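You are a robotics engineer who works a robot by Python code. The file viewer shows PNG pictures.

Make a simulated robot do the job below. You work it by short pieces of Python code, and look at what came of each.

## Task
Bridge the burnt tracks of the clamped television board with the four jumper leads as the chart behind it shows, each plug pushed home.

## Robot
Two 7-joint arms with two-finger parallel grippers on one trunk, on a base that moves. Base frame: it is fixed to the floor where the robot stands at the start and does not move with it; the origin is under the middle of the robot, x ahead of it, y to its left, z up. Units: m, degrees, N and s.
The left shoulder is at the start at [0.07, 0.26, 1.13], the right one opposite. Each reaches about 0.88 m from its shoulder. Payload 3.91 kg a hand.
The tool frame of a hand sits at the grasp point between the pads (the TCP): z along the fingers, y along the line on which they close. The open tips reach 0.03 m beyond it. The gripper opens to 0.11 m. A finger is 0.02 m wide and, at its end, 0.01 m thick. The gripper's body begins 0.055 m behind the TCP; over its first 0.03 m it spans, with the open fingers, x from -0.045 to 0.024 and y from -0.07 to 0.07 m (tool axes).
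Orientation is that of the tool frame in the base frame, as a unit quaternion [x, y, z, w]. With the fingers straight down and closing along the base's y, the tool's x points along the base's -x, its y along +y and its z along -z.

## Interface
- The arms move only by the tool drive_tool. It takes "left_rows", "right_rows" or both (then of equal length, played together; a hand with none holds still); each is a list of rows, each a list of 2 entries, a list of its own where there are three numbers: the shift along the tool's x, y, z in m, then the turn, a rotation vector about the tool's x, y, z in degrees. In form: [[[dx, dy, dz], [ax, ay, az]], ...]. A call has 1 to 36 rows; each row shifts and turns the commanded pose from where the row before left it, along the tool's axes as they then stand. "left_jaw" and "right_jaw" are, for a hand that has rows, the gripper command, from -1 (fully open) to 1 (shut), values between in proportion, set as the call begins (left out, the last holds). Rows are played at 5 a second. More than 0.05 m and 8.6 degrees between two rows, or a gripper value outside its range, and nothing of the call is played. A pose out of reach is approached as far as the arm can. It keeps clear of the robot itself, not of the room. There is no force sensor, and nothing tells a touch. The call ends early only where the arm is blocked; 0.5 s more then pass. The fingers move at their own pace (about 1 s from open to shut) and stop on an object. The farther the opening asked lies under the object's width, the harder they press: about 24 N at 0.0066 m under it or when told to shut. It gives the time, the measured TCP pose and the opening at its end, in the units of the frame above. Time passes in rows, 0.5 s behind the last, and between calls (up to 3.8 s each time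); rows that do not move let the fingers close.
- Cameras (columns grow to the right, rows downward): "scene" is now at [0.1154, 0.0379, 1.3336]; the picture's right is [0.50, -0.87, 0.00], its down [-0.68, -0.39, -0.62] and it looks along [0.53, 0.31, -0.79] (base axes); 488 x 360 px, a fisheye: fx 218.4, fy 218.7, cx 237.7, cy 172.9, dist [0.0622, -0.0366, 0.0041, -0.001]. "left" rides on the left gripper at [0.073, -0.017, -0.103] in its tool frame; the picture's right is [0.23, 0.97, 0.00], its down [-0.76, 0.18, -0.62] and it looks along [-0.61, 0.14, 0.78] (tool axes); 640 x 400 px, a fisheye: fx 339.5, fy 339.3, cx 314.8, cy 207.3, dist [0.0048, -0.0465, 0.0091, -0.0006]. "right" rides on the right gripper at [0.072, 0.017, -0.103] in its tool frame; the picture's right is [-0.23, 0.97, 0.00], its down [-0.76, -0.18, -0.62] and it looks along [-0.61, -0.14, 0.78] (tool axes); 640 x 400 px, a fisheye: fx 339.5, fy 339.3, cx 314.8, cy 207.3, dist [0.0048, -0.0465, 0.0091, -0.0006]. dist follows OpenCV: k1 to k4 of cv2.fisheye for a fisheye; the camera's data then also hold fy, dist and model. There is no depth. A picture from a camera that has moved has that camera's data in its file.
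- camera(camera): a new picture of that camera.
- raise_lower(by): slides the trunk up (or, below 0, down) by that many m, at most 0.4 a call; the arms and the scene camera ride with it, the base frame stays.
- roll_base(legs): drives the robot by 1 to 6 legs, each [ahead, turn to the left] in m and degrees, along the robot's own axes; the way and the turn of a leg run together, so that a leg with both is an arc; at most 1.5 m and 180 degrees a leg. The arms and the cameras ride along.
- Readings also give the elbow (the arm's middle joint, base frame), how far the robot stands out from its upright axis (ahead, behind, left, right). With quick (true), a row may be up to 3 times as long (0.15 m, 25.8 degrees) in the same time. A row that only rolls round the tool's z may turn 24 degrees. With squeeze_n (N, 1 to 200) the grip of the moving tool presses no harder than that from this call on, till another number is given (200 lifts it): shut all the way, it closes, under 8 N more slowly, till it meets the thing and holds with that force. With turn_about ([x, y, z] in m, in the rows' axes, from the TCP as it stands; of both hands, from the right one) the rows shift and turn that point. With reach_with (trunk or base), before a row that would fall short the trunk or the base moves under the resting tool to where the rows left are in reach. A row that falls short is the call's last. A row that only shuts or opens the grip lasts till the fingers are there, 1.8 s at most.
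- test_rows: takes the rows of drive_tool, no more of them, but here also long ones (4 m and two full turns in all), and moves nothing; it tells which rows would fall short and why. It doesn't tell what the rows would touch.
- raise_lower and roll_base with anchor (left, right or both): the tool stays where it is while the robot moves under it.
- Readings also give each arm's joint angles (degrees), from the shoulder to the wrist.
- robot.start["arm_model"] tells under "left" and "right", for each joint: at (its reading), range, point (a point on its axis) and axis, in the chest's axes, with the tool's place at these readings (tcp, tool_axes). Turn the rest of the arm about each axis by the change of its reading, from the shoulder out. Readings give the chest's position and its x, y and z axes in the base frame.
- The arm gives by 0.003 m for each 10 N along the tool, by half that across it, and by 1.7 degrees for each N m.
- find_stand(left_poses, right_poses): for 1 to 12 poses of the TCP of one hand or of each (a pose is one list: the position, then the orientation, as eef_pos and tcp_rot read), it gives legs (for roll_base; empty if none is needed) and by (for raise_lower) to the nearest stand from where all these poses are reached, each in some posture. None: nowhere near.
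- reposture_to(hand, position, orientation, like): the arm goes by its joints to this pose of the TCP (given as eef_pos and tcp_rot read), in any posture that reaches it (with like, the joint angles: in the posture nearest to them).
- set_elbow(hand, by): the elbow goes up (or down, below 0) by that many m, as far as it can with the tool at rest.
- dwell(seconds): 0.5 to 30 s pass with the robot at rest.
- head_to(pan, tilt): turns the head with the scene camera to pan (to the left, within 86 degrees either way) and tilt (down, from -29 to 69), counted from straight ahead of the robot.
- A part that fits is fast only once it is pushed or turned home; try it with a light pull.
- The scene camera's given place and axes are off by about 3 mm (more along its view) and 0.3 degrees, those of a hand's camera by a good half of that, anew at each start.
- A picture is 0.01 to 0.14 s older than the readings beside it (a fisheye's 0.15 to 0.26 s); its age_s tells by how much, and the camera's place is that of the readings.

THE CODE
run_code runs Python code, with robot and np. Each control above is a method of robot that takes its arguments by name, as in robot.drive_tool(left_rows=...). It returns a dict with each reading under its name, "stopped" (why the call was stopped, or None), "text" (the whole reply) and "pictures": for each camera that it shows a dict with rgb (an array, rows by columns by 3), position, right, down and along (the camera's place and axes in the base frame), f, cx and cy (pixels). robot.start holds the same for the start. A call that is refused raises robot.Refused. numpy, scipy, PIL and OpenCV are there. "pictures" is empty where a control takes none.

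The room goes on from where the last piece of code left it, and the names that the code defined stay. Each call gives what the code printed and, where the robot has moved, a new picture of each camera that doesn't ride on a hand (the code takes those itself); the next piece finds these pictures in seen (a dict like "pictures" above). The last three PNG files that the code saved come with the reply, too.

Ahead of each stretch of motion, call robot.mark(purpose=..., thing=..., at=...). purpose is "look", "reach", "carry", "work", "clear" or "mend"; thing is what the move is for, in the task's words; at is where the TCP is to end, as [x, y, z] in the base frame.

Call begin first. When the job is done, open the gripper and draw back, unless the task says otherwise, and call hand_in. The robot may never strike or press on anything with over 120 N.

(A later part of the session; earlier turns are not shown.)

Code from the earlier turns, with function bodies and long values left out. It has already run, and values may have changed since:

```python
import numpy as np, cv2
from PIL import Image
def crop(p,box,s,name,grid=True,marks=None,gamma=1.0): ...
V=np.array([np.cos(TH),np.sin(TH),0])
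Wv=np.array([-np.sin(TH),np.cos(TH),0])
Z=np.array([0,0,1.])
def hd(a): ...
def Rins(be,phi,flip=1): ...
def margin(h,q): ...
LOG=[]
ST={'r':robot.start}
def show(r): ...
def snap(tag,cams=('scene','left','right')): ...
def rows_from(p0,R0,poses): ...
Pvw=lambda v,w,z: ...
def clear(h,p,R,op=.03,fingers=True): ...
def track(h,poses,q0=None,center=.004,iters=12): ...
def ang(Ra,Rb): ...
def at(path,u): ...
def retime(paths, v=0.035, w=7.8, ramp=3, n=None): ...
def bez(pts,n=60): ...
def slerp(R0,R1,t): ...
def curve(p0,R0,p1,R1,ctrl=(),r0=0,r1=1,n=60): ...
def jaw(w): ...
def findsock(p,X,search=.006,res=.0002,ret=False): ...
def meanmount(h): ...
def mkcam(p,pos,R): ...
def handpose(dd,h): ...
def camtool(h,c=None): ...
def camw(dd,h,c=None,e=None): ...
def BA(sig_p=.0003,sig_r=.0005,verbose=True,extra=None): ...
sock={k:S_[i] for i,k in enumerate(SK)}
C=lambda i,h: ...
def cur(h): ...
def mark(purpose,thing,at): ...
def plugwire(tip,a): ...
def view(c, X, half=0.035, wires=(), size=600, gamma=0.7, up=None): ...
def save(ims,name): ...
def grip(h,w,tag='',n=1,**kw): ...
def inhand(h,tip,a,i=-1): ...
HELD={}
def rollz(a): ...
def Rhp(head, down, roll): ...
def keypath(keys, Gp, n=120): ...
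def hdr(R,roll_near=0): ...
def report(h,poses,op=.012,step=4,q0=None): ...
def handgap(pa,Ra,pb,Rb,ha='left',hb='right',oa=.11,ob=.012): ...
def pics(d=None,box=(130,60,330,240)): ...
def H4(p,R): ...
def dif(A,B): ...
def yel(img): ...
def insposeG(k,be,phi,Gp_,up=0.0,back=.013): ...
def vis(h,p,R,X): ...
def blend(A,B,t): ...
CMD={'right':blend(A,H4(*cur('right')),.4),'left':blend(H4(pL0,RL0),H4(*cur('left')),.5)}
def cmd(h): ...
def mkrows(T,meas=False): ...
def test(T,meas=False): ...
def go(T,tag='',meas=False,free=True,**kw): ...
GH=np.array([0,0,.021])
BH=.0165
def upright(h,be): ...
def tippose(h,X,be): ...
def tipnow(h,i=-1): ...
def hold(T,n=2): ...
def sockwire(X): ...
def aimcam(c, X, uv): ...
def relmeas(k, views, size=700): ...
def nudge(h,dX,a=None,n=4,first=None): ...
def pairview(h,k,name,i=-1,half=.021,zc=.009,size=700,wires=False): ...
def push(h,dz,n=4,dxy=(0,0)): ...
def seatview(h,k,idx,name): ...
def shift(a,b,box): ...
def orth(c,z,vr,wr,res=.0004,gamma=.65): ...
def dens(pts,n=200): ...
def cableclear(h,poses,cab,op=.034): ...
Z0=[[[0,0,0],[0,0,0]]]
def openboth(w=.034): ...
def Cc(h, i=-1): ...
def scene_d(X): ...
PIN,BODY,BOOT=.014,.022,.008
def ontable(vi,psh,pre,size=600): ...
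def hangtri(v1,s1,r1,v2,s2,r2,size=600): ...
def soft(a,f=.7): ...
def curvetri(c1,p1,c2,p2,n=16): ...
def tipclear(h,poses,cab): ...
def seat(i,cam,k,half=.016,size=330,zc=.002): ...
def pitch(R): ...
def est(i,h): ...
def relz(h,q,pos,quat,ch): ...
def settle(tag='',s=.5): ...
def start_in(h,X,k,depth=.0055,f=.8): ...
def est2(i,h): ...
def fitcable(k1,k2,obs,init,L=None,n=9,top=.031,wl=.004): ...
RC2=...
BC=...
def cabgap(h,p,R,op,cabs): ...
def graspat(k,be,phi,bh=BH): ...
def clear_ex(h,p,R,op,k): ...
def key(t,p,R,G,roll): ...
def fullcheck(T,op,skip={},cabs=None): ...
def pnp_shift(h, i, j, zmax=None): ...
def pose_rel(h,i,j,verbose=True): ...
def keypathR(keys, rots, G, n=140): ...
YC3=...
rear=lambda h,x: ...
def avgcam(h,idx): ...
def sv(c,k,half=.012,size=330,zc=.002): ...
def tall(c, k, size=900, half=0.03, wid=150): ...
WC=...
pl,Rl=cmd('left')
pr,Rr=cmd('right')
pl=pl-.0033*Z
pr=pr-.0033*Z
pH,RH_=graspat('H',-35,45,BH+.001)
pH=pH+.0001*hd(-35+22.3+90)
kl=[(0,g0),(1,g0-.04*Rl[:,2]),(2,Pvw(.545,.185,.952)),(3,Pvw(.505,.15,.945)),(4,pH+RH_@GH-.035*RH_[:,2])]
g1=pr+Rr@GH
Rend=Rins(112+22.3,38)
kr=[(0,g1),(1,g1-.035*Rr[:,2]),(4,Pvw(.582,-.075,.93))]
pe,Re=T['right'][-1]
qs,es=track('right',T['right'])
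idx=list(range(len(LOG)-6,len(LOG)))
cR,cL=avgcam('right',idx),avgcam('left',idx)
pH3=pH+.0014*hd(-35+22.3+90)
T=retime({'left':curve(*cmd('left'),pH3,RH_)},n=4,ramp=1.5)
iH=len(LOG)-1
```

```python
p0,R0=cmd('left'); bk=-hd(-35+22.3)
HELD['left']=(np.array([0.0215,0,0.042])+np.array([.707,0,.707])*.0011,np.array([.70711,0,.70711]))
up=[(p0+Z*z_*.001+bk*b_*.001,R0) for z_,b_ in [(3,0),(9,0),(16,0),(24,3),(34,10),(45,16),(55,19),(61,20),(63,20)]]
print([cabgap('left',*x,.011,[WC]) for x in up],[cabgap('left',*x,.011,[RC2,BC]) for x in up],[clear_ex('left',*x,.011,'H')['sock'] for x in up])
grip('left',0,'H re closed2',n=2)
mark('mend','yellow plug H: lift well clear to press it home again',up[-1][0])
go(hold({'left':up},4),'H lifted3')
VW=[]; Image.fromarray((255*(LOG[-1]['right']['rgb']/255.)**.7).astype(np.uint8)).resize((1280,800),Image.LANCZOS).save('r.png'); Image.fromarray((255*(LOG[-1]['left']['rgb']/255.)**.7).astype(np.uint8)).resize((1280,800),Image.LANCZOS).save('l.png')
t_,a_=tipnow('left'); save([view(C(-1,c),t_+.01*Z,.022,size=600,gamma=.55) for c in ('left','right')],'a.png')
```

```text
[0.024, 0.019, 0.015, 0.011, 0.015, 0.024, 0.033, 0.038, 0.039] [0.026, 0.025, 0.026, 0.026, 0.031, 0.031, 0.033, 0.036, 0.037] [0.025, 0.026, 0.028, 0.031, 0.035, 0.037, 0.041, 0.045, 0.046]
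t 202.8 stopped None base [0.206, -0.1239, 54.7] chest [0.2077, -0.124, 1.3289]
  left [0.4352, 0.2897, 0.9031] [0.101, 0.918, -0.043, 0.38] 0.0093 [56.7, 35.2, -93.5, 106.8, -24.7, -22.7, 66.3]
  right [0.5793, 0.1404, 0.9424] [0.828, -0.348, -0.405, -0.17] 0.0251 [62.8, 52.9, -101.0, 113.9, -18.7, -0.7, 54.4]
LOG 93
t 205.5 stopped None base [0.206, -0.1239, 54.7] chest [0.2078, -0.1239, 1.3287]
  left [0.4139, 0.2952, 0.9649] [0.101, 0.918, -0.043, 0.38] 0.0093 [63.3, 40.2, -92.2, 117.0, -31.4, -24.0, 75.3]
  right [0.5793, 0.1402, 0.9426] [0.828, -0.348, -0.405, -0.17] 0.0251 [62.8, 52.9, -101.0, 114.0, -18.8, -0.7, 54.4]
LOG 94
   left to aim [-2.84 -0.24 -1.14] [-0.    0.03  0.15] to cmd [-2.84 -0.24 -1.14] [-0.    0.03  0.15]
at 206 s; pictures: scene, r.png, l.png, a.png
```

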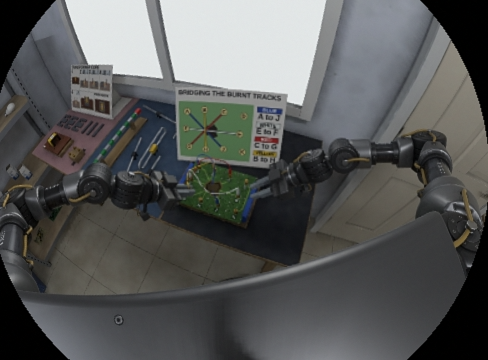

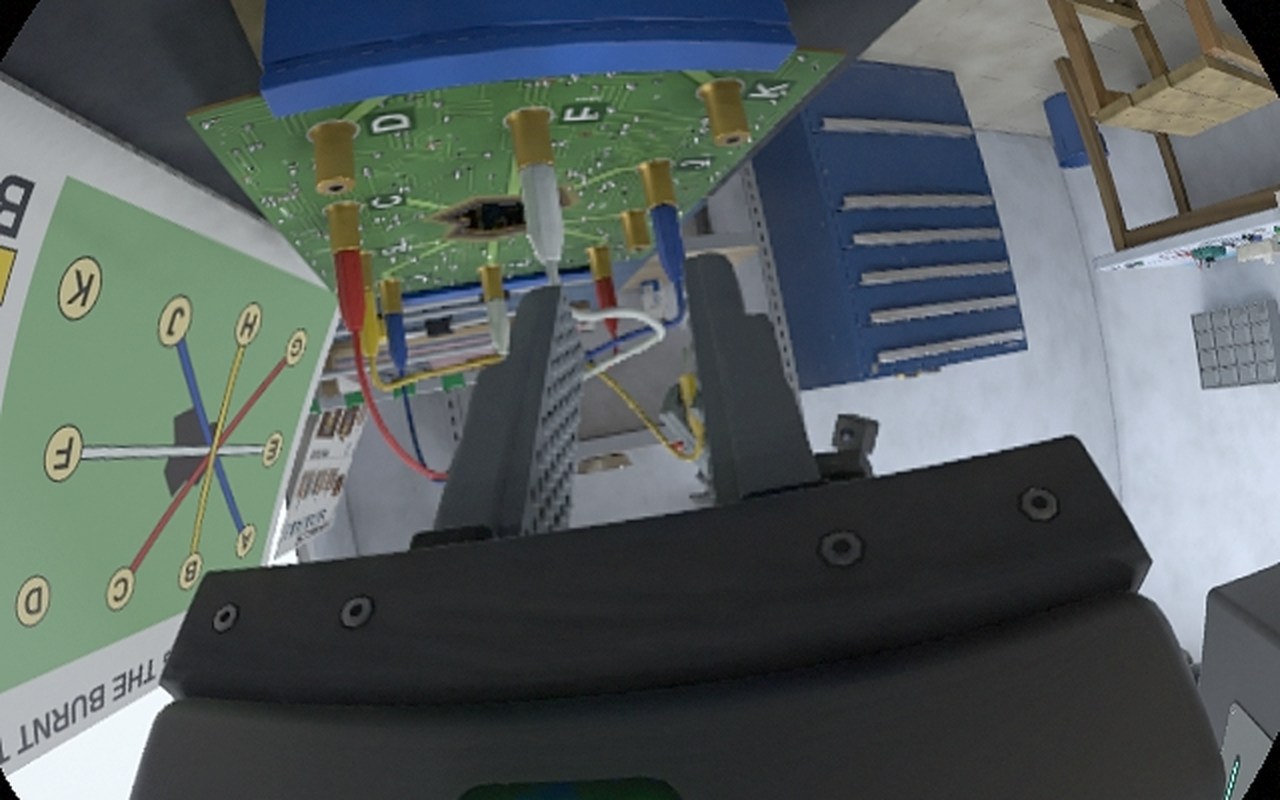

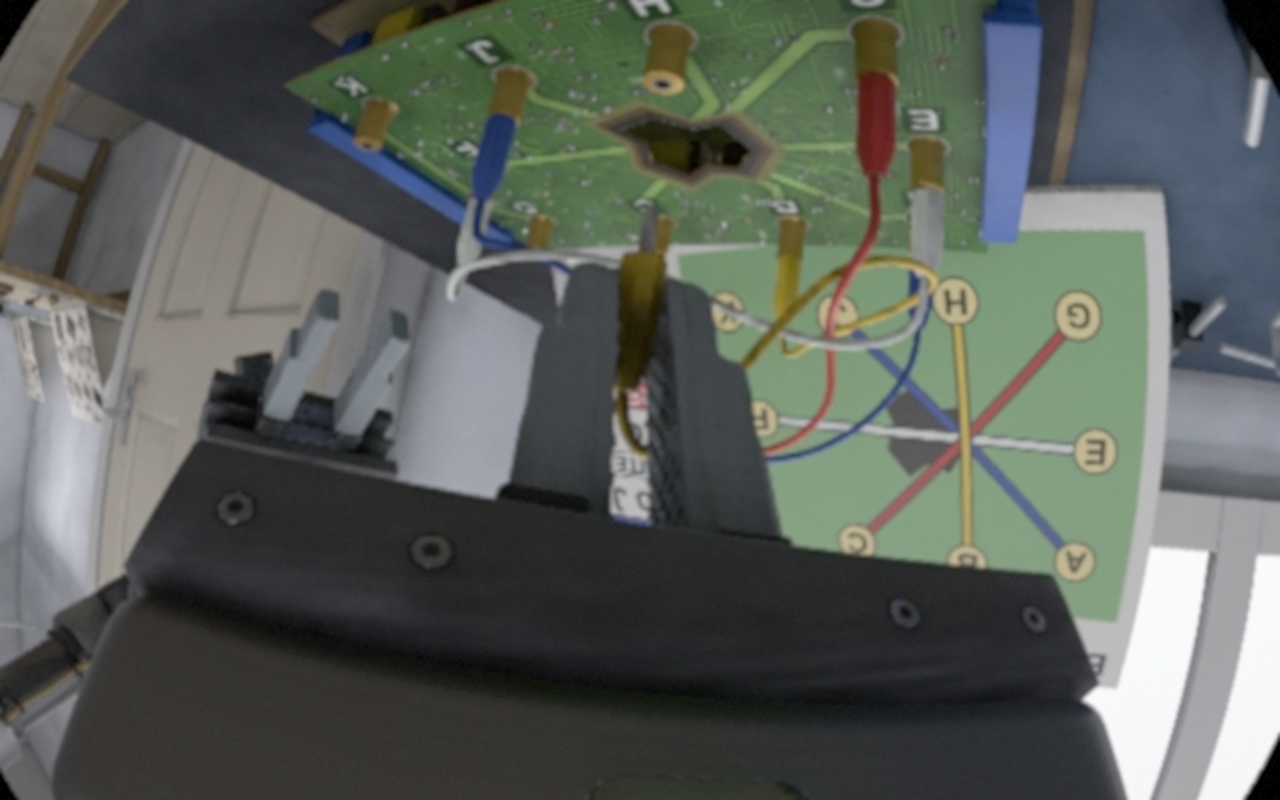

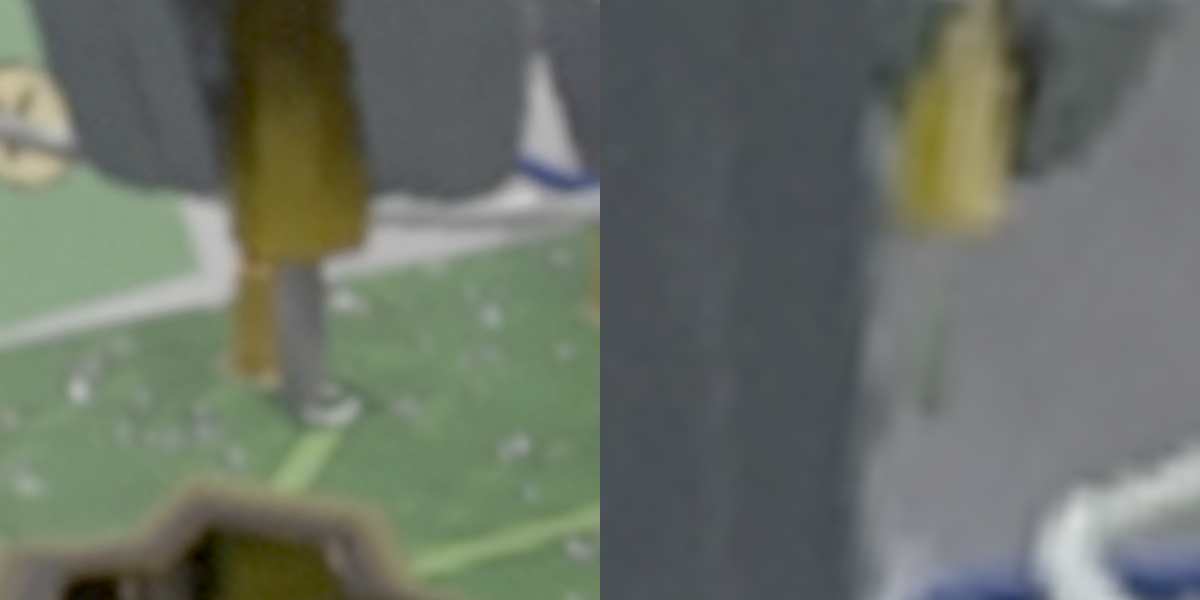

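```python
p1,R1=cur('left')
dn=[(p1+Z*(z_-63)*.001+bk*(b_-20)*.001,R1) for z_,b_ in [(60,20),(52,18),(42,13),(32,6),(24,1.5),(18.5,0),(16,0)]]
mark('carry','yellow plug to socket H',dn[-1][0])
go(hold({'left':dn},3),'H low5',meas=True); i5=len(LOG)-1
VW=[]; pairview('left','H','l.png'); pose_rel('left',iH,i5)
```

```text
t 207.6 stopped None base [0.206, -0.1239, 54.7] chest [0.2078, -0.124, 1.3287]
  left [0.433, 0.2897, 0.918] [0.101, 0.918, -0.043, 0.38] 0.0093 [58.0, 36.0, -92.8, 109.3, -26.7, -23.5, 68.5]
  right [0.5793, 0.1401, 0.9426] [0.828, -0.348, -0.405, -0.17] 0.0251 [62.8, 52.9, -101.0, 114.0, -18.8, -0.7, 54.4]
LOG 95
   left to aim [-0.14  0.15  0.57] [-0.05  0.07 -0.01] to cmd [-2.13  0.01 -0.24] [-0.06  0.08  0.09]
left 92 95 H low5 n 99 fwd,left,up mm [-2.44 -0.67 15.47] rot roll,pitch,yaw [0.05 0.14 0.07] res 0.31
at 208 s; pictures: scene, l.png
```

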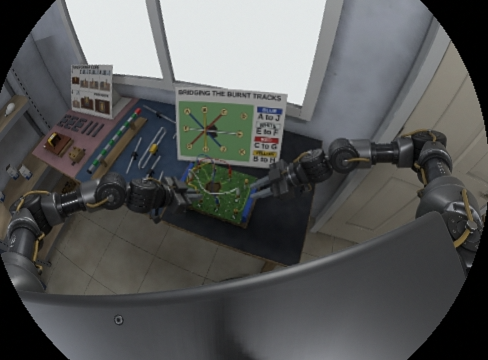

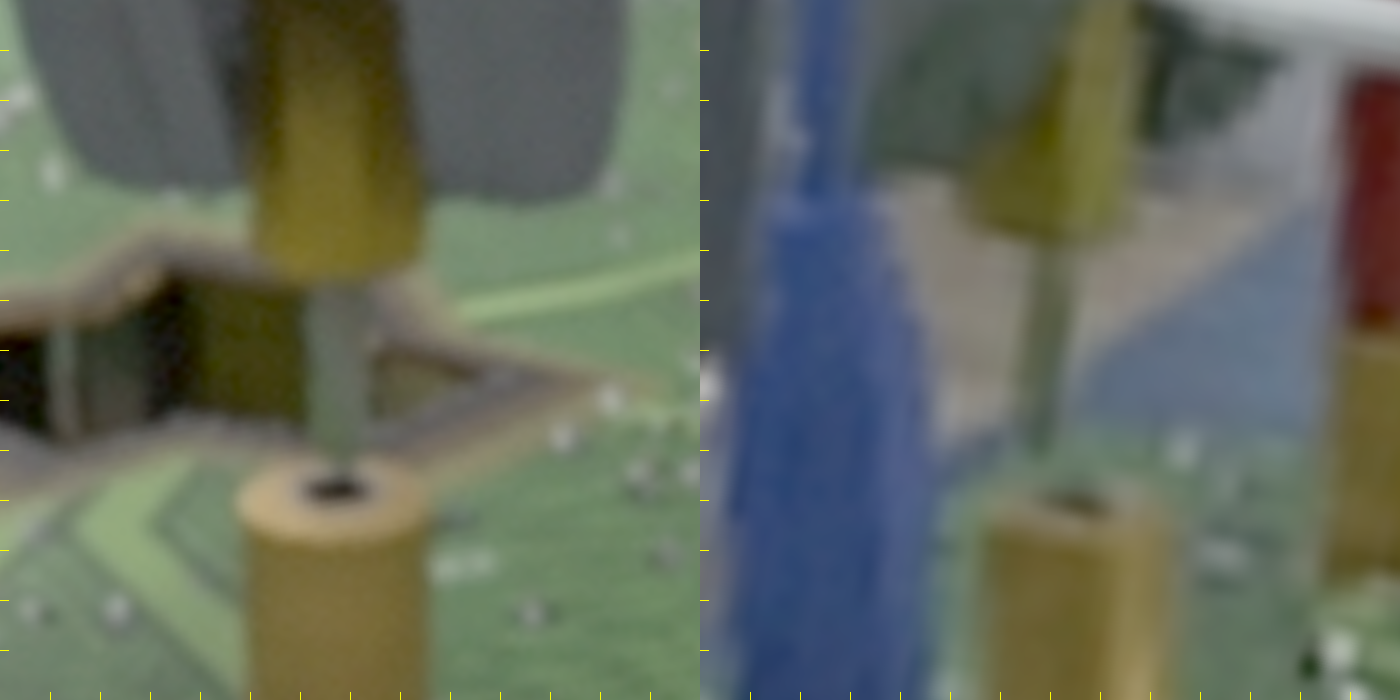

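```python
X,_=relmeas('H',[(0,(334,490),(337,462),None),(1,(1075,503),(1042,458),None)])
dX=-.0021*bk+.0003*hd(-35+22.3+90)-.0012*Z
go(hold({'left':nudge('left',dX,None,2)},3),'H low6',meas=True); i5=len(LOG)-1
VW=[]; pairview('left','H','l.png'); pose_rel('left',iH,i5)
```

```text
H tip-socket mm [-2.58  0.04  2.72] res [ 0.2  0.9  0.3 -0.8] axis None
t 208.7 stopped None base [0.206, -0.1239, 54.7] chest [0.2078, -0.1241, 1.3287]
  left [0.4363, 0.2885, 0.9158] [0.101, 0.918, -0.043, 0.38] 0.0093 [57.9, 35.4, -92.7, 108.6, -26.7, -23.4, 68.4]
  right [0.5793, 0.1401, 0.9426] [0.828, -0.348, -0.405, -0.17] 0.0251 [62.8, 52.9, -101.0, 114.0, -18.8, -0.7, 54.4]
LOG 96
   left to aim [ 2.6   0.2  -0.12] [0.05 0.   0.1 ] to cmd [ 0.47  0.21 -0.36] [-0.01  0.09  0.19]
left 92 96 H low6 n 82 fwd,left,up mm [ 1.09  0.23 14.06] rot roll,pitch,yaw [0.07 0.08 0.09] res 0.29
at 209 s; pictures: scene, l.png
```

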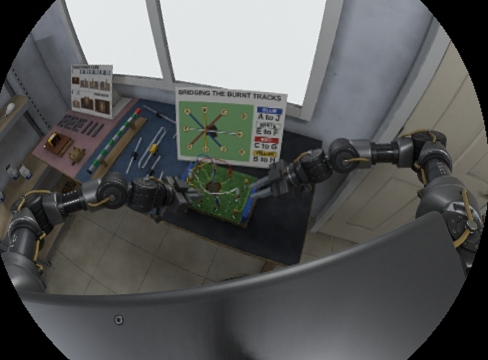

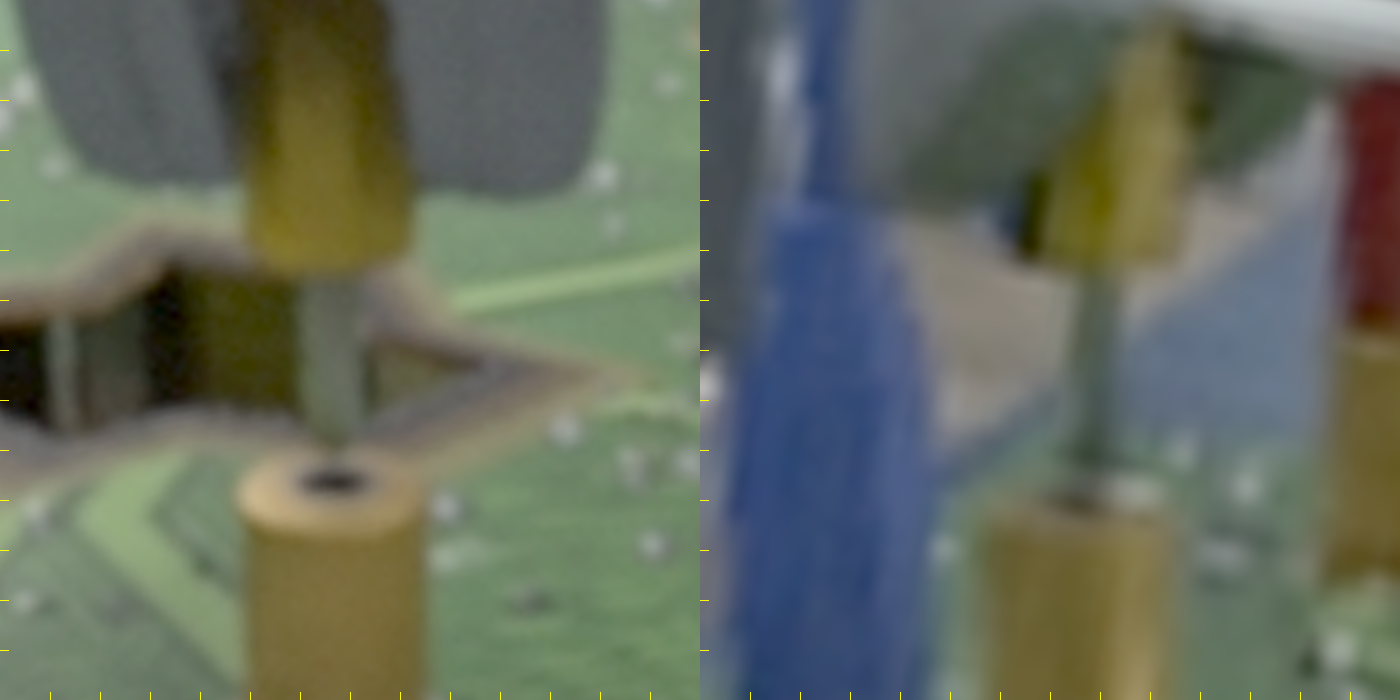

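```python
X=sock['H']-.0011*bk+.0001*hd(-35+22.3+90)+.0013*Z
T={'left':start_in('left',X,'H',f=.7)}
mark('work','yellow plug into socket H',T['left'][-1][0])
go(hold(T,2),'H in5',meas=True)
VW=[]; pairview('left','H','l.png'); pose_rel('left',iH,len(LOG)-1)
```

```text
t 210.2 stopped None base [0.206, -0.1239, 54.7] chest [0.2073, -0.1253, 1.3277]
  left [0.4354, 0.2895, 0.9118] [0.101, 0.918, -0.043, 0.38] 0.0093 [58.3, 35.4, -94.3, 108.1, -25.1, -23.0, 68.0]
  right [0.5792, 0.14, 0.9427] [0.828, -0.348, -0.405, -0.17] 0.0251 [62.9, 52.9, -101.0, 114.1, -18.8, -0.7, 54.5]
LOG 97
   left to aim [-0.91 -1.63  1.4 ] [-0.07 -0.13 -0.14] to cmd [-0.45 -1.42  1.04] [-0.08 -0.04  0.05]
left 92 97 H in5 n 84 fwd,left,up mm [-0.24  0.08  8.9 ] rot roll,pitch,yaw [ 0.05 -0.14  0.  ] res 0.28
at 210 s; pictures: scene, l.png
```

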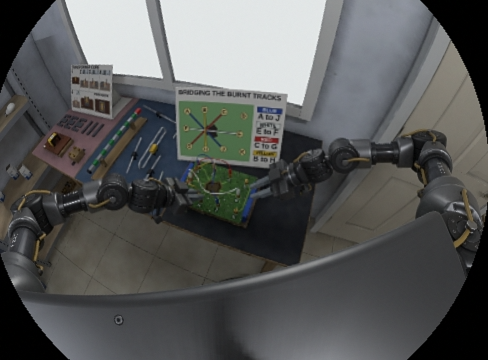

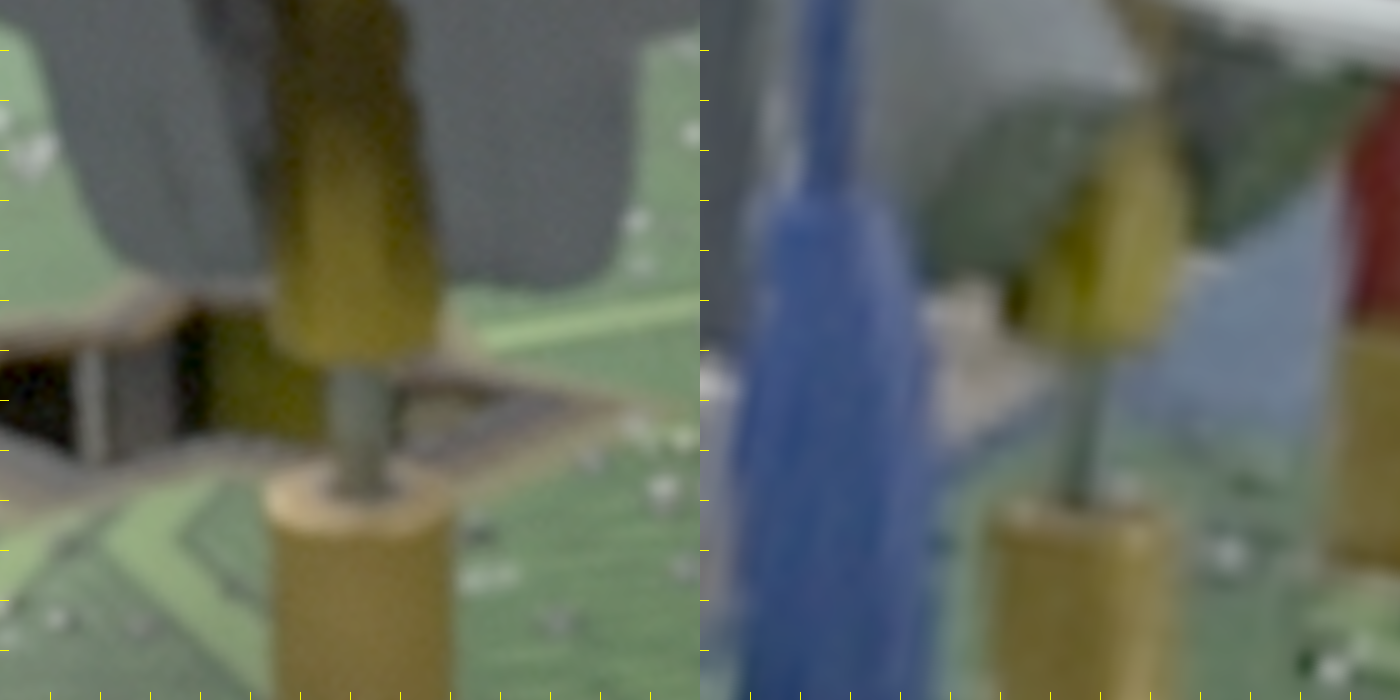

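```python
mark('work','press yellow plug H home and try it with a light pull',cur('left')[0]-.01*Z)
go(hold({'left':push('left',.016,6)},3),'H in6',meas=True); i6=len(LOG)-1; x=pose_rel('left',iH,i6); print(est2(iH,'left'),est2(-1,'left'))
if x[2]<-.0006:
    go(hold({'left':push('left',-.0099,4)},4),'H pull6',meas=True); pose_rel('left',iH,i6+1); pose_rel('left',i6,i6+1); print(est2(-1,'left'))
VW=[]; seatview('left','H',[iH]+list(range(i6,len(LOG))),'a.png')
```

```text
t 212.1 stopped None base [0.206, -0.1239, 54.7] chest [0.2062, -0.1257, 1.3276]
  left [0.4351, 0.2905, 0.9018] [0.101, 0.917, -0.042, 0.384] 0.0093 [56.8, 35.2, -94.3, 106.4, -23.4, -22.2, 65.8]
  right [0.5784, 0.1395, 0.9442] [0.828, -0.348, -0.405, -0.171] 0.0251 [62.8, 52.9, -101.0, 114.1, -18.8, -0.7, 54.5]
LOG 98
   left to aim [0.09 0.89 6.77] [-0.01 -0.49  0.09] to cmd [-0.35 -0.55  7.81] [-0.09 -0.53  0.14]
left 92 98 H in6 n 91 fwd,left,up mm [-0.16  0.11 -1.42] rot roll,pitch,yaw [ 0.1  -0.56  0.01] res 0.32
p 44.98 (44.97 45.01 44.96) z 903.1 (902.5 903.2 903.7) p 44.50 (44.46 44.56 44.47) z 901.8 (902.3 901.8 901.2)
t 213.8 stopped None base [0.206, -0.1239, 54.7] chest [0.2082, -0.1244, 1.327]
  left [0.4336, 0.2883, 0.9011] [0.101, 0.92, -0.044, 0.377] 0.0093 [57.4, 35.0, -94.1, 106.7, -25.0, -22.5, 67.1]
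  right [0.5791, 0.1412, 0.9439] [0.828, -0.348, -0.405, -0.17] 0.0251 [62.9, 53.0, -101.0, 114.1, -18.8, -0.7, 54.5]
LOG 99
   left to aim [ 0.9  -0.88 -9.67] [-0.22  1.01 -0.13] to cmd [ 0.46 -1.41 -1.85] [-0.32  0.48  0.  ]
left 92 99 H pull6 n 95 fwd,left,up mm [ 0.27  0.25 -1.2 ] rot roll,pitch,yaw [-0.32  0.39 -0.14] res 0.4
left 98 99 H pull6 n 100 fwd,left,up mm [0.45 0.19 0.32] rot roll,pitch,yaw [-0.32  0.83 -0.1 ] res 0.26
p 45.38 (45.39 45.40 45.34) z 901.9 (902.6 901.1 902.0)
at 214 s; pictures: scene, a.png
```

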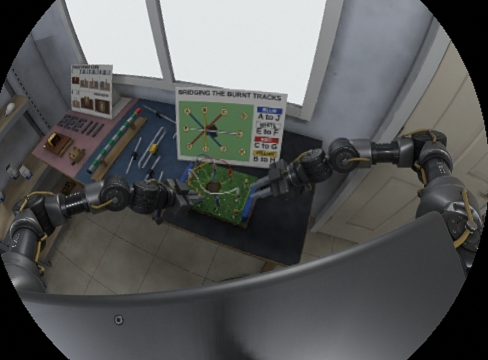

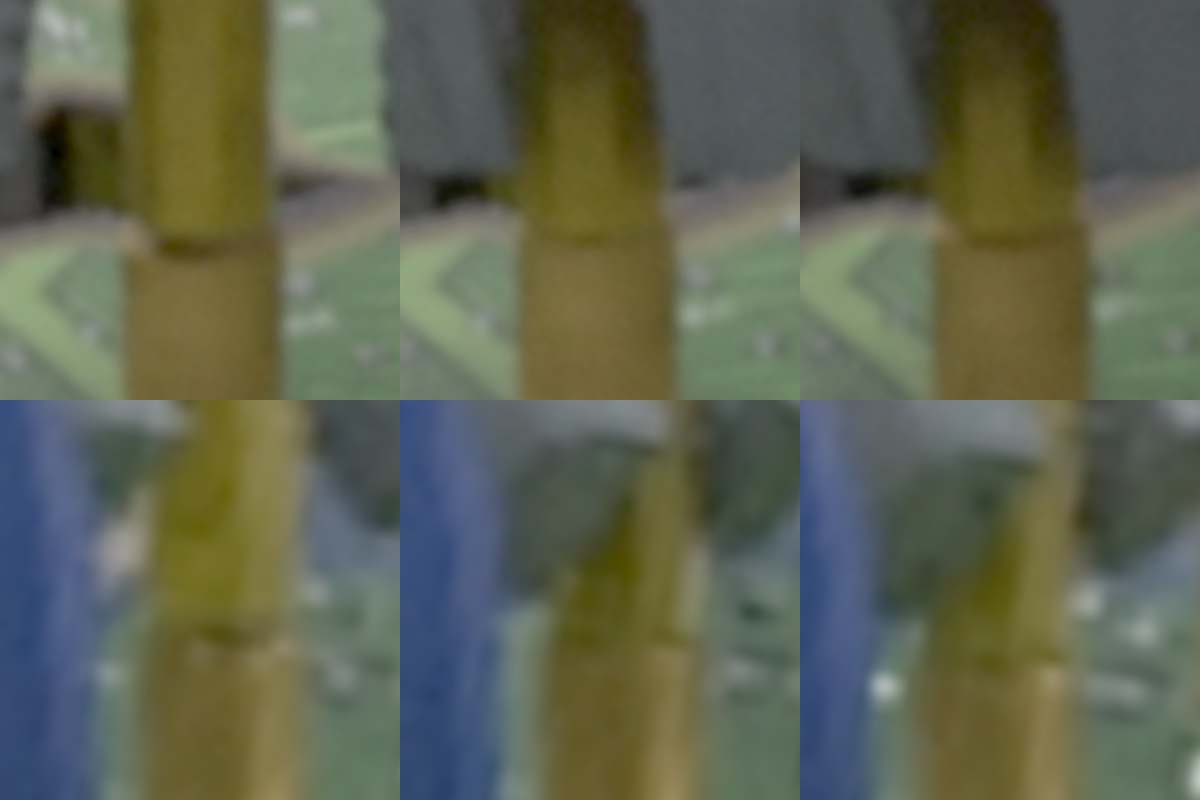

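```python
p0,R0=cur('left'); mark('clear','yellow plug in H',p0-.036*R0[:,2])
r=robot.drive_tool(left_rows=rows_from(p0,R0,push('left',.0033,2))); ST['r']=r
r=robot.drive_tool(left_rows=Z0,left_jaw=jaw(.026)); ST['r']=r; show(r)
CMD['left']=H4(p0-.0007*Z,RH_)
if r['left_gripper_width']>.02:
    T=retime({'left':curve(*cmd('left'),p0-.036*RH_[:,2],RH_)},n=4,ramp=1.5)
    go(hold(T,3),'H released')
for _ in range(5): snap('H released b')
idx=list(range(len(LOG)-6,len(LOG))); cR,cL=avgcam('right',idx),avgcam('left',idx)
save([tall(cL,k,wid=130) for k in 'JHGEB'],'l.png')
save([tall(cR,k,wid=130) for k in 'FJHGEA'],'r.png')
```

```text
t 215.4 stopped None base [0.206, -0.1238, 54.7] chest [0.2061, -0.1239, 1.3279]
  left [0.4364, 0.2912, 0.9003] [0.102, 0.918, -0.041, 0.382] 0.0259 [56.8, 35.1, -94.1, 106.3, -23.9, -22.4, 65.7]
  right [0.5797, 0.14, 0.9432] [0.828, -0.348, -0.405, -0.17] 0.0251 [62.9, 53.0, -101.0, 114.1, -18.8, -0.7, 54.5]
t 216.8 stopped None base [0.206, -0.1239, 54.7] chest [0.208, -0.1242, 1.3272]
  left [0.4117, 0.2957, 0.927] [0.102, 0.918, -0.041, 0.382] 0.0259 [58.7, 39.7, -93.0, 112.6, -26.6, -23.0, 68.3]
  right [0.5798, 0.1401, 0.9431] [0.828, -0.348, -0.405, -0.17] 0.0251 [62.9, 53.0, -101.0, 114.1, -18.8, -0.7, 54.5]
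LOG 100
   left to aim [ 1.28  2.45 -0.03] [ 0.06 -0.16  0.13] to cmd [ 1.28  2.45 -0.03] [ 0.06 -0.16  0.13]
at 217 s; pictures: scene, l.png, r.png
```

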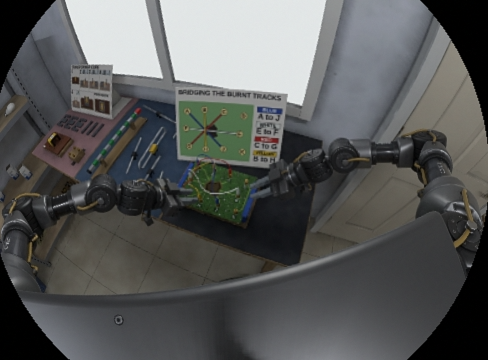

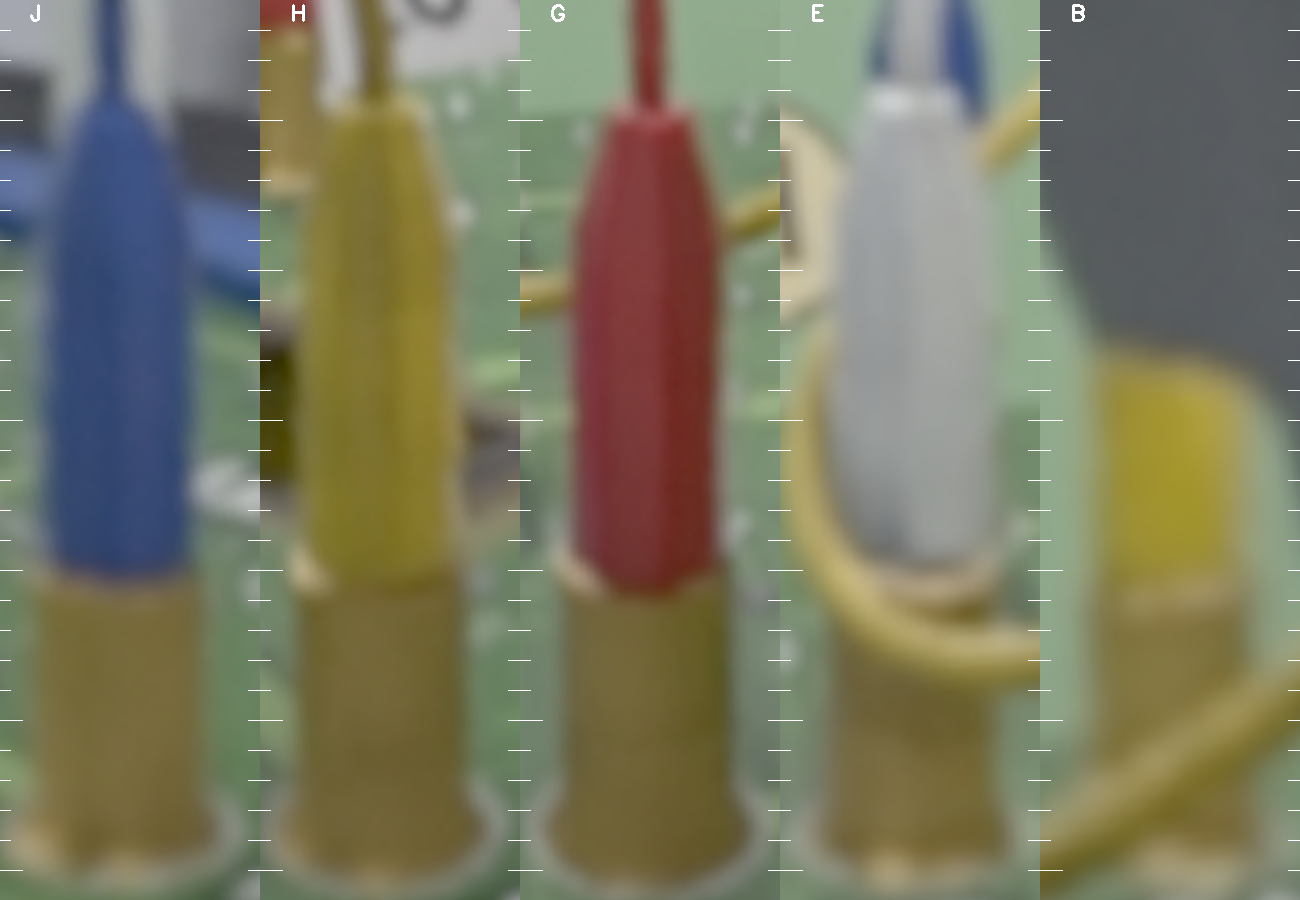

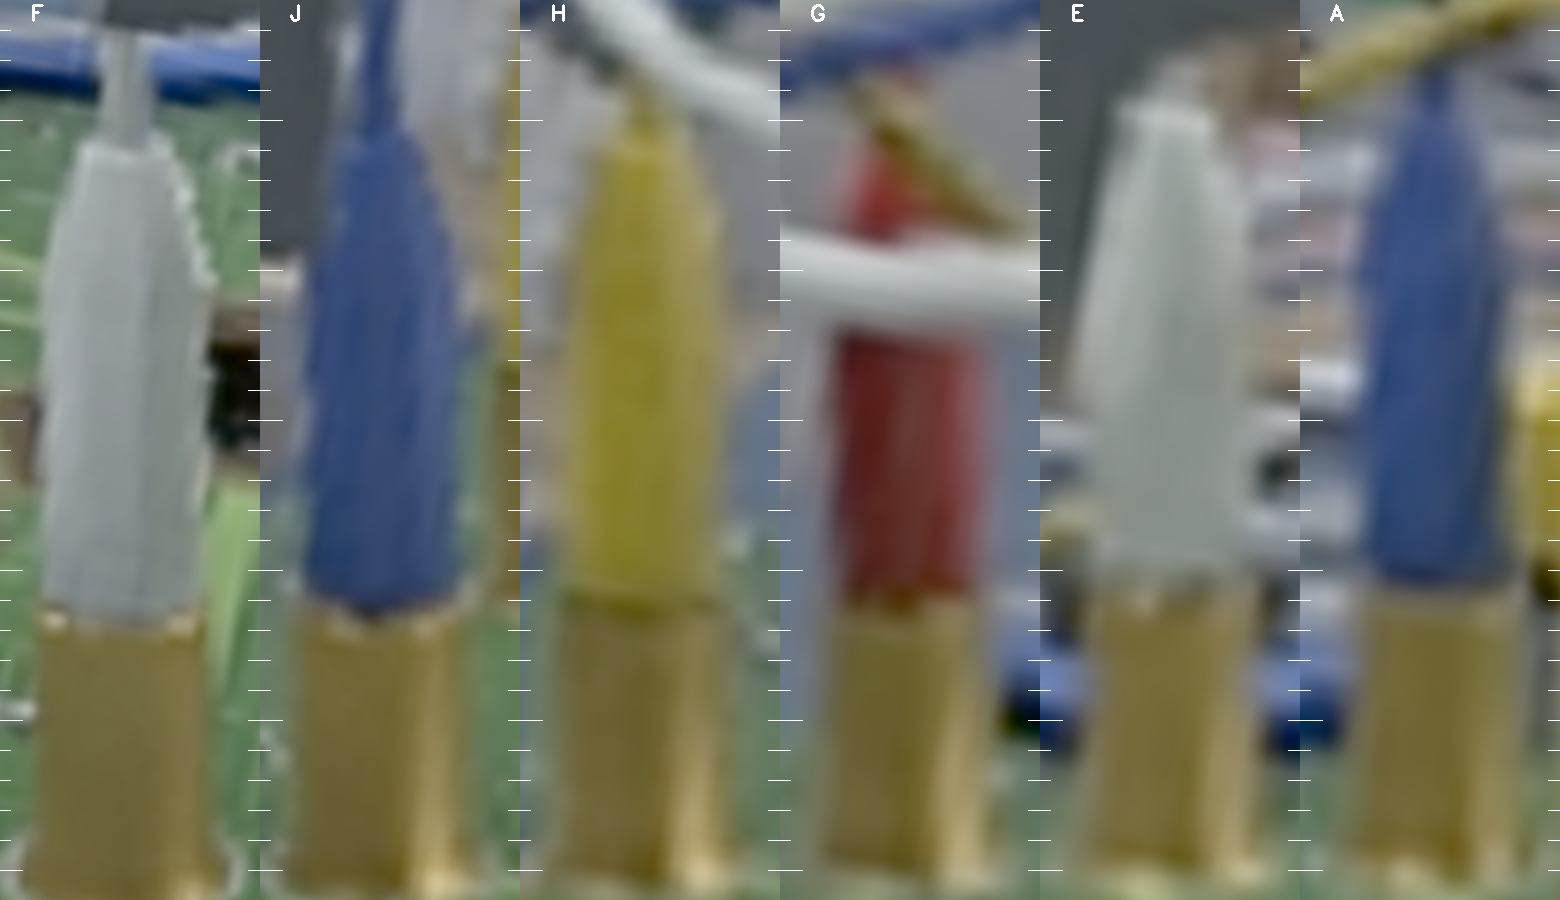

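```python
crop(cL,(340,80,540,260),6,'l.png',gamma=.6); crop(cR,(150,100,360,230),6,'r.png',gamma=.6)
acc=dict(LOG[-1]['scene']); acc['rgb']=np.mean([LOG[i]['scene']['rgb'].astype(float) for i in idx],0)
crop(acc,(172,148,245,212),14,'s.png',gamma=.7)
```

```text
at 217 s; pictures: l.png, r.png, s.png
```

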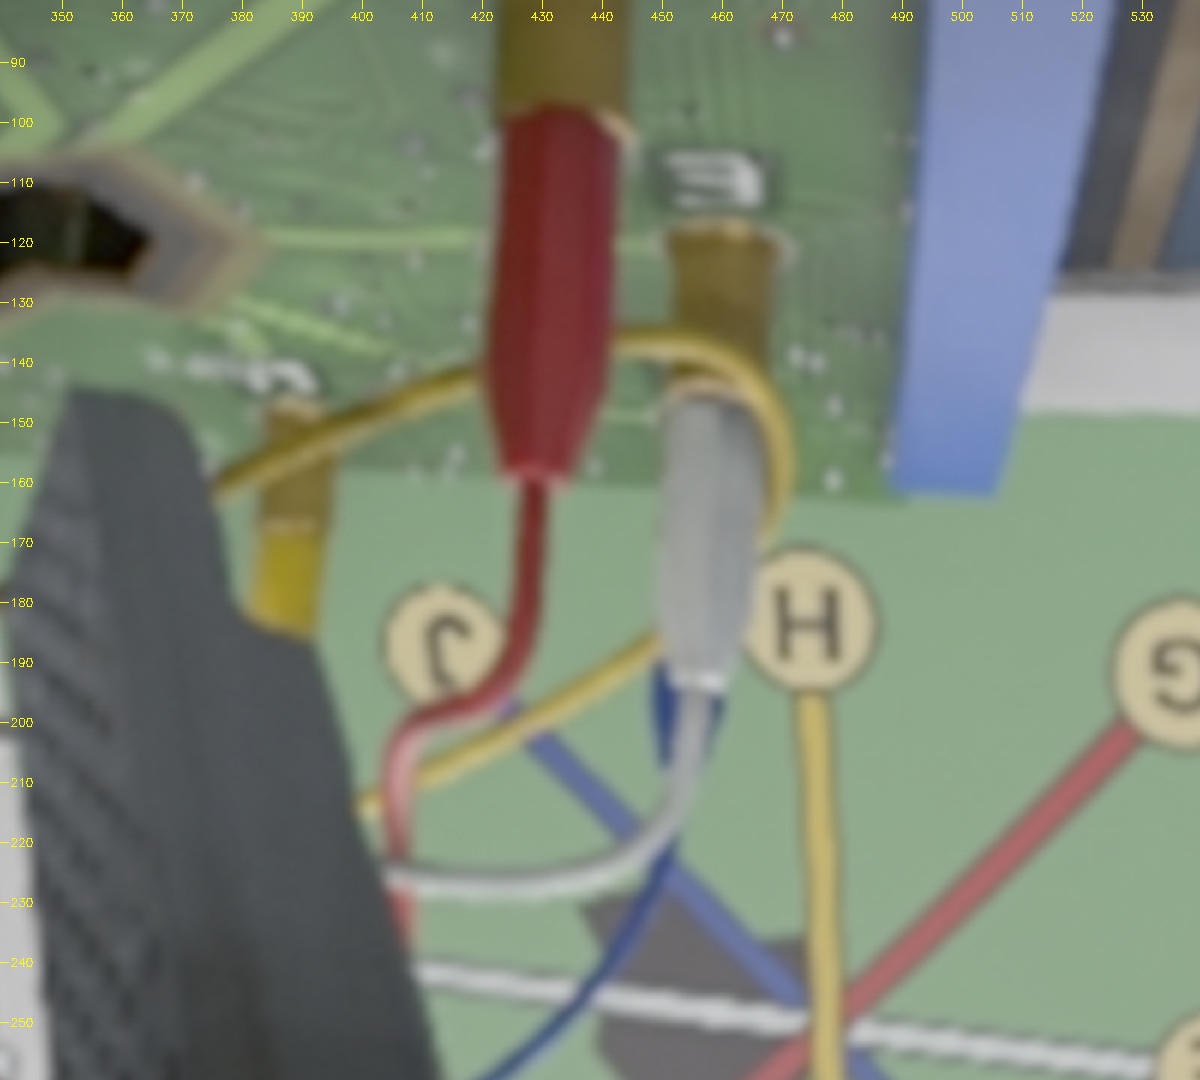

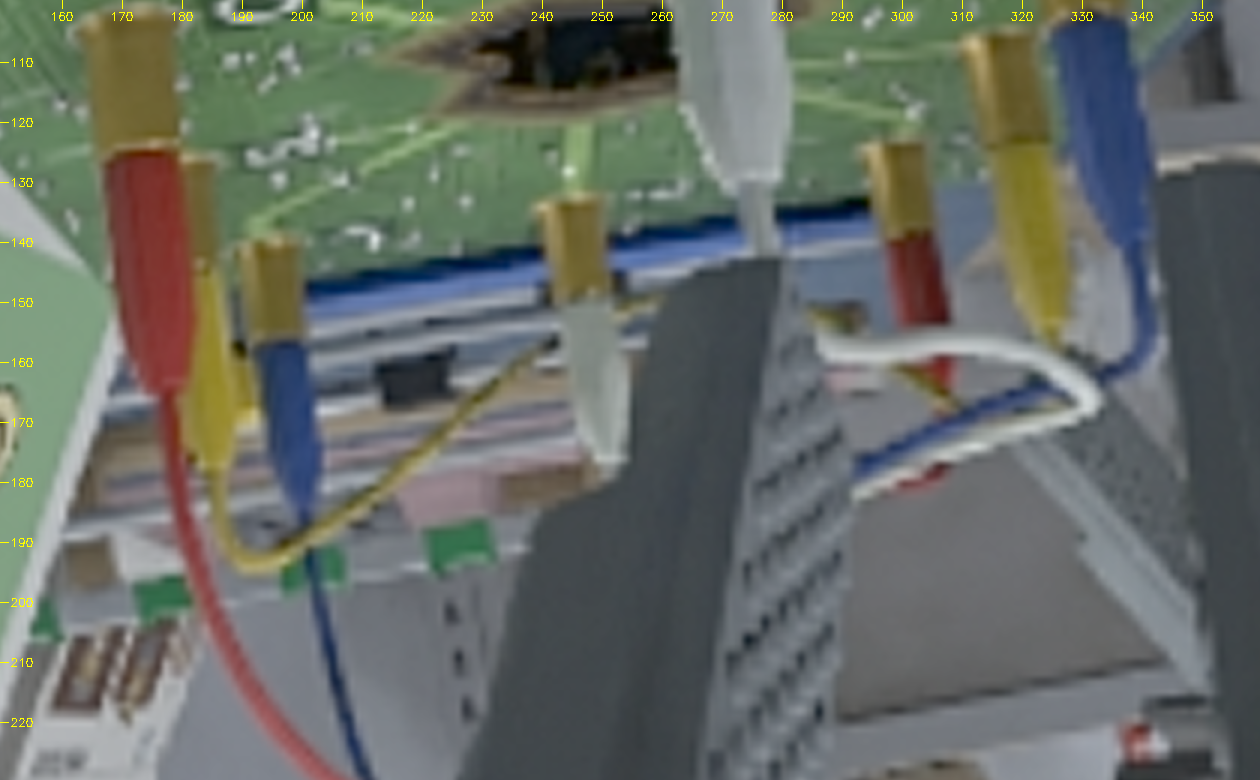

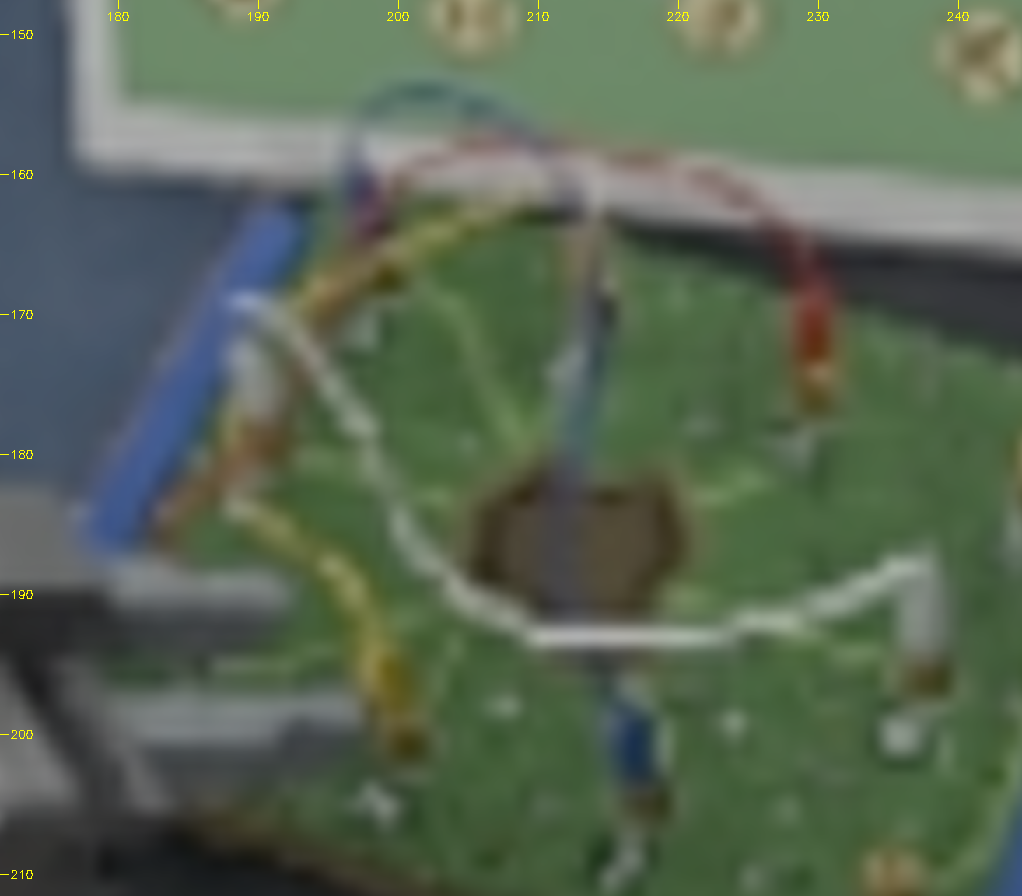

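```python
YC4=fitcable('H','B',[(cL,[(377,161),(392,153),(418,143),(445,137),(455,137.5),(464,142),(469,150),(470.5,158),(468,168),(448,187),(430,198),(412,208),(401,214)],1.),
 (acc,[(197,192),(195.5,188.5),(192,185.5),(188.5,183),(188,179),(193,170),(198,166.5),(204,163.8),(209,162)],.8),
 (cR,[(186,184),(190,193),(197,193),(210,184),(225,169),(240,157),(255,151),(290,152),(300,163),(308,167)],1.)],YC3[3:-3]-.006*Z,n=12)
near=dens(YC4,200); rel=near-sock['E']; k_=np.linalg.norm(rel[:,:2],axis=1)<.028
print([(round(float(x@V*1000)),round(float(x@Wv*1000)),round(float(x[2]*1000))) for x in rel[k_][::4]])
RC3=fitcable('G','C',[(cL,[(428.5,170),(427,185),(423,195),(412,200),(406.5,207),(405.5,220),(407,235)],1.),(acc,[(185,183.5),(189,179.5),(193,172),(197,165),(200,160),(206,158),(215,158),(223,160),(228,164.5)],.8),(cR,[(178,175),(182,192),(190,210),(205,228),(300,180),(307,178)],1.)],RC2[3:-3],n=9)
WC2=fitcable('E','F',[(cL,[(455,205),(452,217),(443,224),(425,227),(405,225.5)],1.),(acc,[(189,169),(192,170.5),(196,176.5),(198.5,182),(201.5,187.5),(206,191.3),(212,193),(220,193),(228,192),(233,190)],.7),(cR,[(276,138),(288,157),(305,157),(322,158),(332,166),(315,173),(293,181)],1.)],WC[3:-3],n=9)
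for be in (-30,-45,-60,-75):
  for phi in (45,55):
    p,R=graspat('E',be,phi,.025); print(be,phi,[min(cabgap('left',p,R,op,[c]) for op in (.01,.015,.022)) for c in (YC4,RC3,WC2[6:],BC)],clear_ex('left',p,R,.022,'E'))
```

```text
H B len 0.24 cost 26.6
[(0.524, 0.094, 0.902), (0.534, 0.108, 0.908), (0.542, 0.123, 0.901), (0.548, 0.136, 0.89), (0.556, 0.15, 0.882), (0.568, 0.162, 0.874), (0.584, 0.17, 0.872), (0.601, 0.173, 0.877), (0.615, 0.165, 0.886), (0.625, 0.152, 0.894), (0.632, 0.138, 0.902), (0.641, 0.124, 0.909), (0.653, 0.111, 0.915), (0.658, 0.101, 0.902)]
[(-27, -6, 5), (-24, -3, 4), (-20, -1, 3), (-16, 1, 2), (-11, 3, 2), (-7, 5, 2), (-2, 6, 3), (3, 7, 4), (7, 8, 5), (12, 7, 7), (16, 6, 9), (19, 4, 12), (23, 1, 14), (26, -2, 16)]
G C len 0.238 cost 22.8
[(0.53, 0.154, 0.902), (0.54, 0.152, 0.917), (0.556, 0.143, 0.916), (0.572, 0.138, 0.92), (0.588, 0.137, 0.93), (0.604, 0.136, 0.938), (0.619, 0.13, 0.946), (0.632, 0.118, 0.951), (0.642, 0.103, 0.951), (0.648, 0.086, 0.948), (0.651, 0.069, 0.942), (0.654, 0.055, 0.932), (0.655, 0.042, 0.918), (0.655, 0.036, 0.902)]
E F len 0.246 cost 18.8
[(0.591, 0.165, 0.902), (0.591, 0.161, 0.92), (0.586, 0.145, 0.926), (0.576, 0.128, 0.926), (0.564, 0.115, 0.923), (0.552, 0.101, 0.918), (0.542, 0.085, 0.917), (0.536, 0.068, 0.918), (0.535, 0.049, 0.919), (0.54, 0.031, 0.918), (0.551, 0.016, 0.914), (0.564, 0.004, 0.914), (0.579, -0.009, 0.914), (0.587, -0.02, 0.902)]
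-30 45 [0.007, 0.008, 0.016, 0.039] {'table': 0.082, 'board': 0.022, 'chart': 0.132, 'rods': 0.073, 'sock': 0.019}
-30 55 [0.008, 0.007, 0.012, 0.04] {'table': 0.083, 'board': 0.023, 'chart': 0.131, 'rods': 0.092, 'sock': 0.024}
-45 45 [0.006, 0.013, 0.019, 0.035] {'table': 0.082, 'board': 0.022, 'chart': 0.131, 'rods': 0.071, 'sock': 0.022}
-45 55 [0.007, 0.011, 0.016, 0.036] {'table': 0.083, 'board': 0.023, 'chart': 0.13, 'rods': 0.094, 'sock': 0.024}
-60 45 [0.004, 0.018, 0.022, 0.034] {'table': 0.082, 'board': 0.022, 'chart': 0.13, 'rods': 0.071, 'sock': 0.027}
-60 55 [0.006, 0.016, 0.02, 0.034] {'table': 0.083, 'board': 0.023, 'chart': 0.131, 'rods': 0.097, 'sock': 0.027}
-75 45 [0.002, 0.021, 0.024, 0.035] {'table': 0.082, 'board': 0.022, 'chart': 0.114, 'rods': 0.071, 'sock': 0.028}
-75 55 [0.003, 0.02, 0.022, 0.035] {'table': 0.083, 'board': 0.023, 'chart': 0.119, 'rods': 0.098, 'sock': 0.028}
at 217 s; pictures: none, as the robot has not moved
```

```python
pE2,RE2=graspat('E',-45,50,.0245); pl,Rl=cmd('left'); g0=pl+Rl@GH
kl=[(0,g0),(1,Pvw(.50,.135,.942)),(2,Pvw(.54,.18,.956)),(3,pE2+RE2@GH-.033*RE2[:,2])]
T=retime({'left':keypathR(kl,[(0,2.6,Rl,RE2)],GH)},v=.022,w=6,ramp=2.5)
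fullcheck(T,{'left':.026},{'left':'HE'},cabs=(YC4,RC3,BC,WC2))
if min(cabgap('left',*x,.026,(YC4,RC3,BC,WC2)) for x in T['left'])>.006:
    mark('reach','white plug in E, which stands 1 mm proud',T['left'][-1][0])
    go(hold(T,3),'E re pre')
    VW=[]; save([view(Cc('left'),sock['E']+.012*Z,.03,plugwire(sock['E']-(PIN-.0008)*Z,-Z),size=600,gamma=.55),view(Cc('left'),sock['E']+.012*Z,.03,size=600,gamma=.55)],'a.png')
    for _ in range(4): snap('E re pre b')
    idx=list(range(len(LOG)-5,len(LOG))); cL=avgcam('left',idx)
    save([tall(cL,k,wid=130) for k in 'HGEABC'],'l.png')
```

```text
left n 10 err 0.0 margin 29.5 q [ 70.  33. -94.  89. -38.   1.  62.] {'table': 0.101, 'board': 0.041, 'chart': 0.15, 'rods': 0.099, 'sock': 0.023} {'table': 0.206, 'board': 0.176, 'chart': 0.247, 'wall': 0.46, 'rods': 0.192, 'sock': 0.153}
   cab [0.014, 0.027, 0.026, 0.028, 0.033, 0.034, 0.025, 0.019, 0.015, 0.014]
   chart [0.227, 0.235, 0.237, 0.229, 0.216, 0.201, 0.181, 0.162, 0.151, 0.15]
t 219.5 stopped None base [0.206, -0.1239, 54.7] chest [0.2081, -0.1241, 1.3277]
  left [0.4521, 0.3904, 0.9344] [0.187, 0.921, -0.068, 0.335] 0.0259 [69.4, 32.9, -93.4, 88.6, -38.5, 1.4, 61.2]
  right [0.5791, 0.14, 0.944] [0.828, -0.348, -0.405, -0.17] 0.0251 [62.8, 52.9, -101.0, 114.0, -18.8, -0.7, 54.4]
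LOG 106
   left to aim [-0.71  1.84 -1.79] [ 0.09  0.   -0.28] to cmd [-0.71  1.84 -1.79] [ 0.09  0.   -0.28]
at 220 s; pictures: scene, a.png, l.png
```

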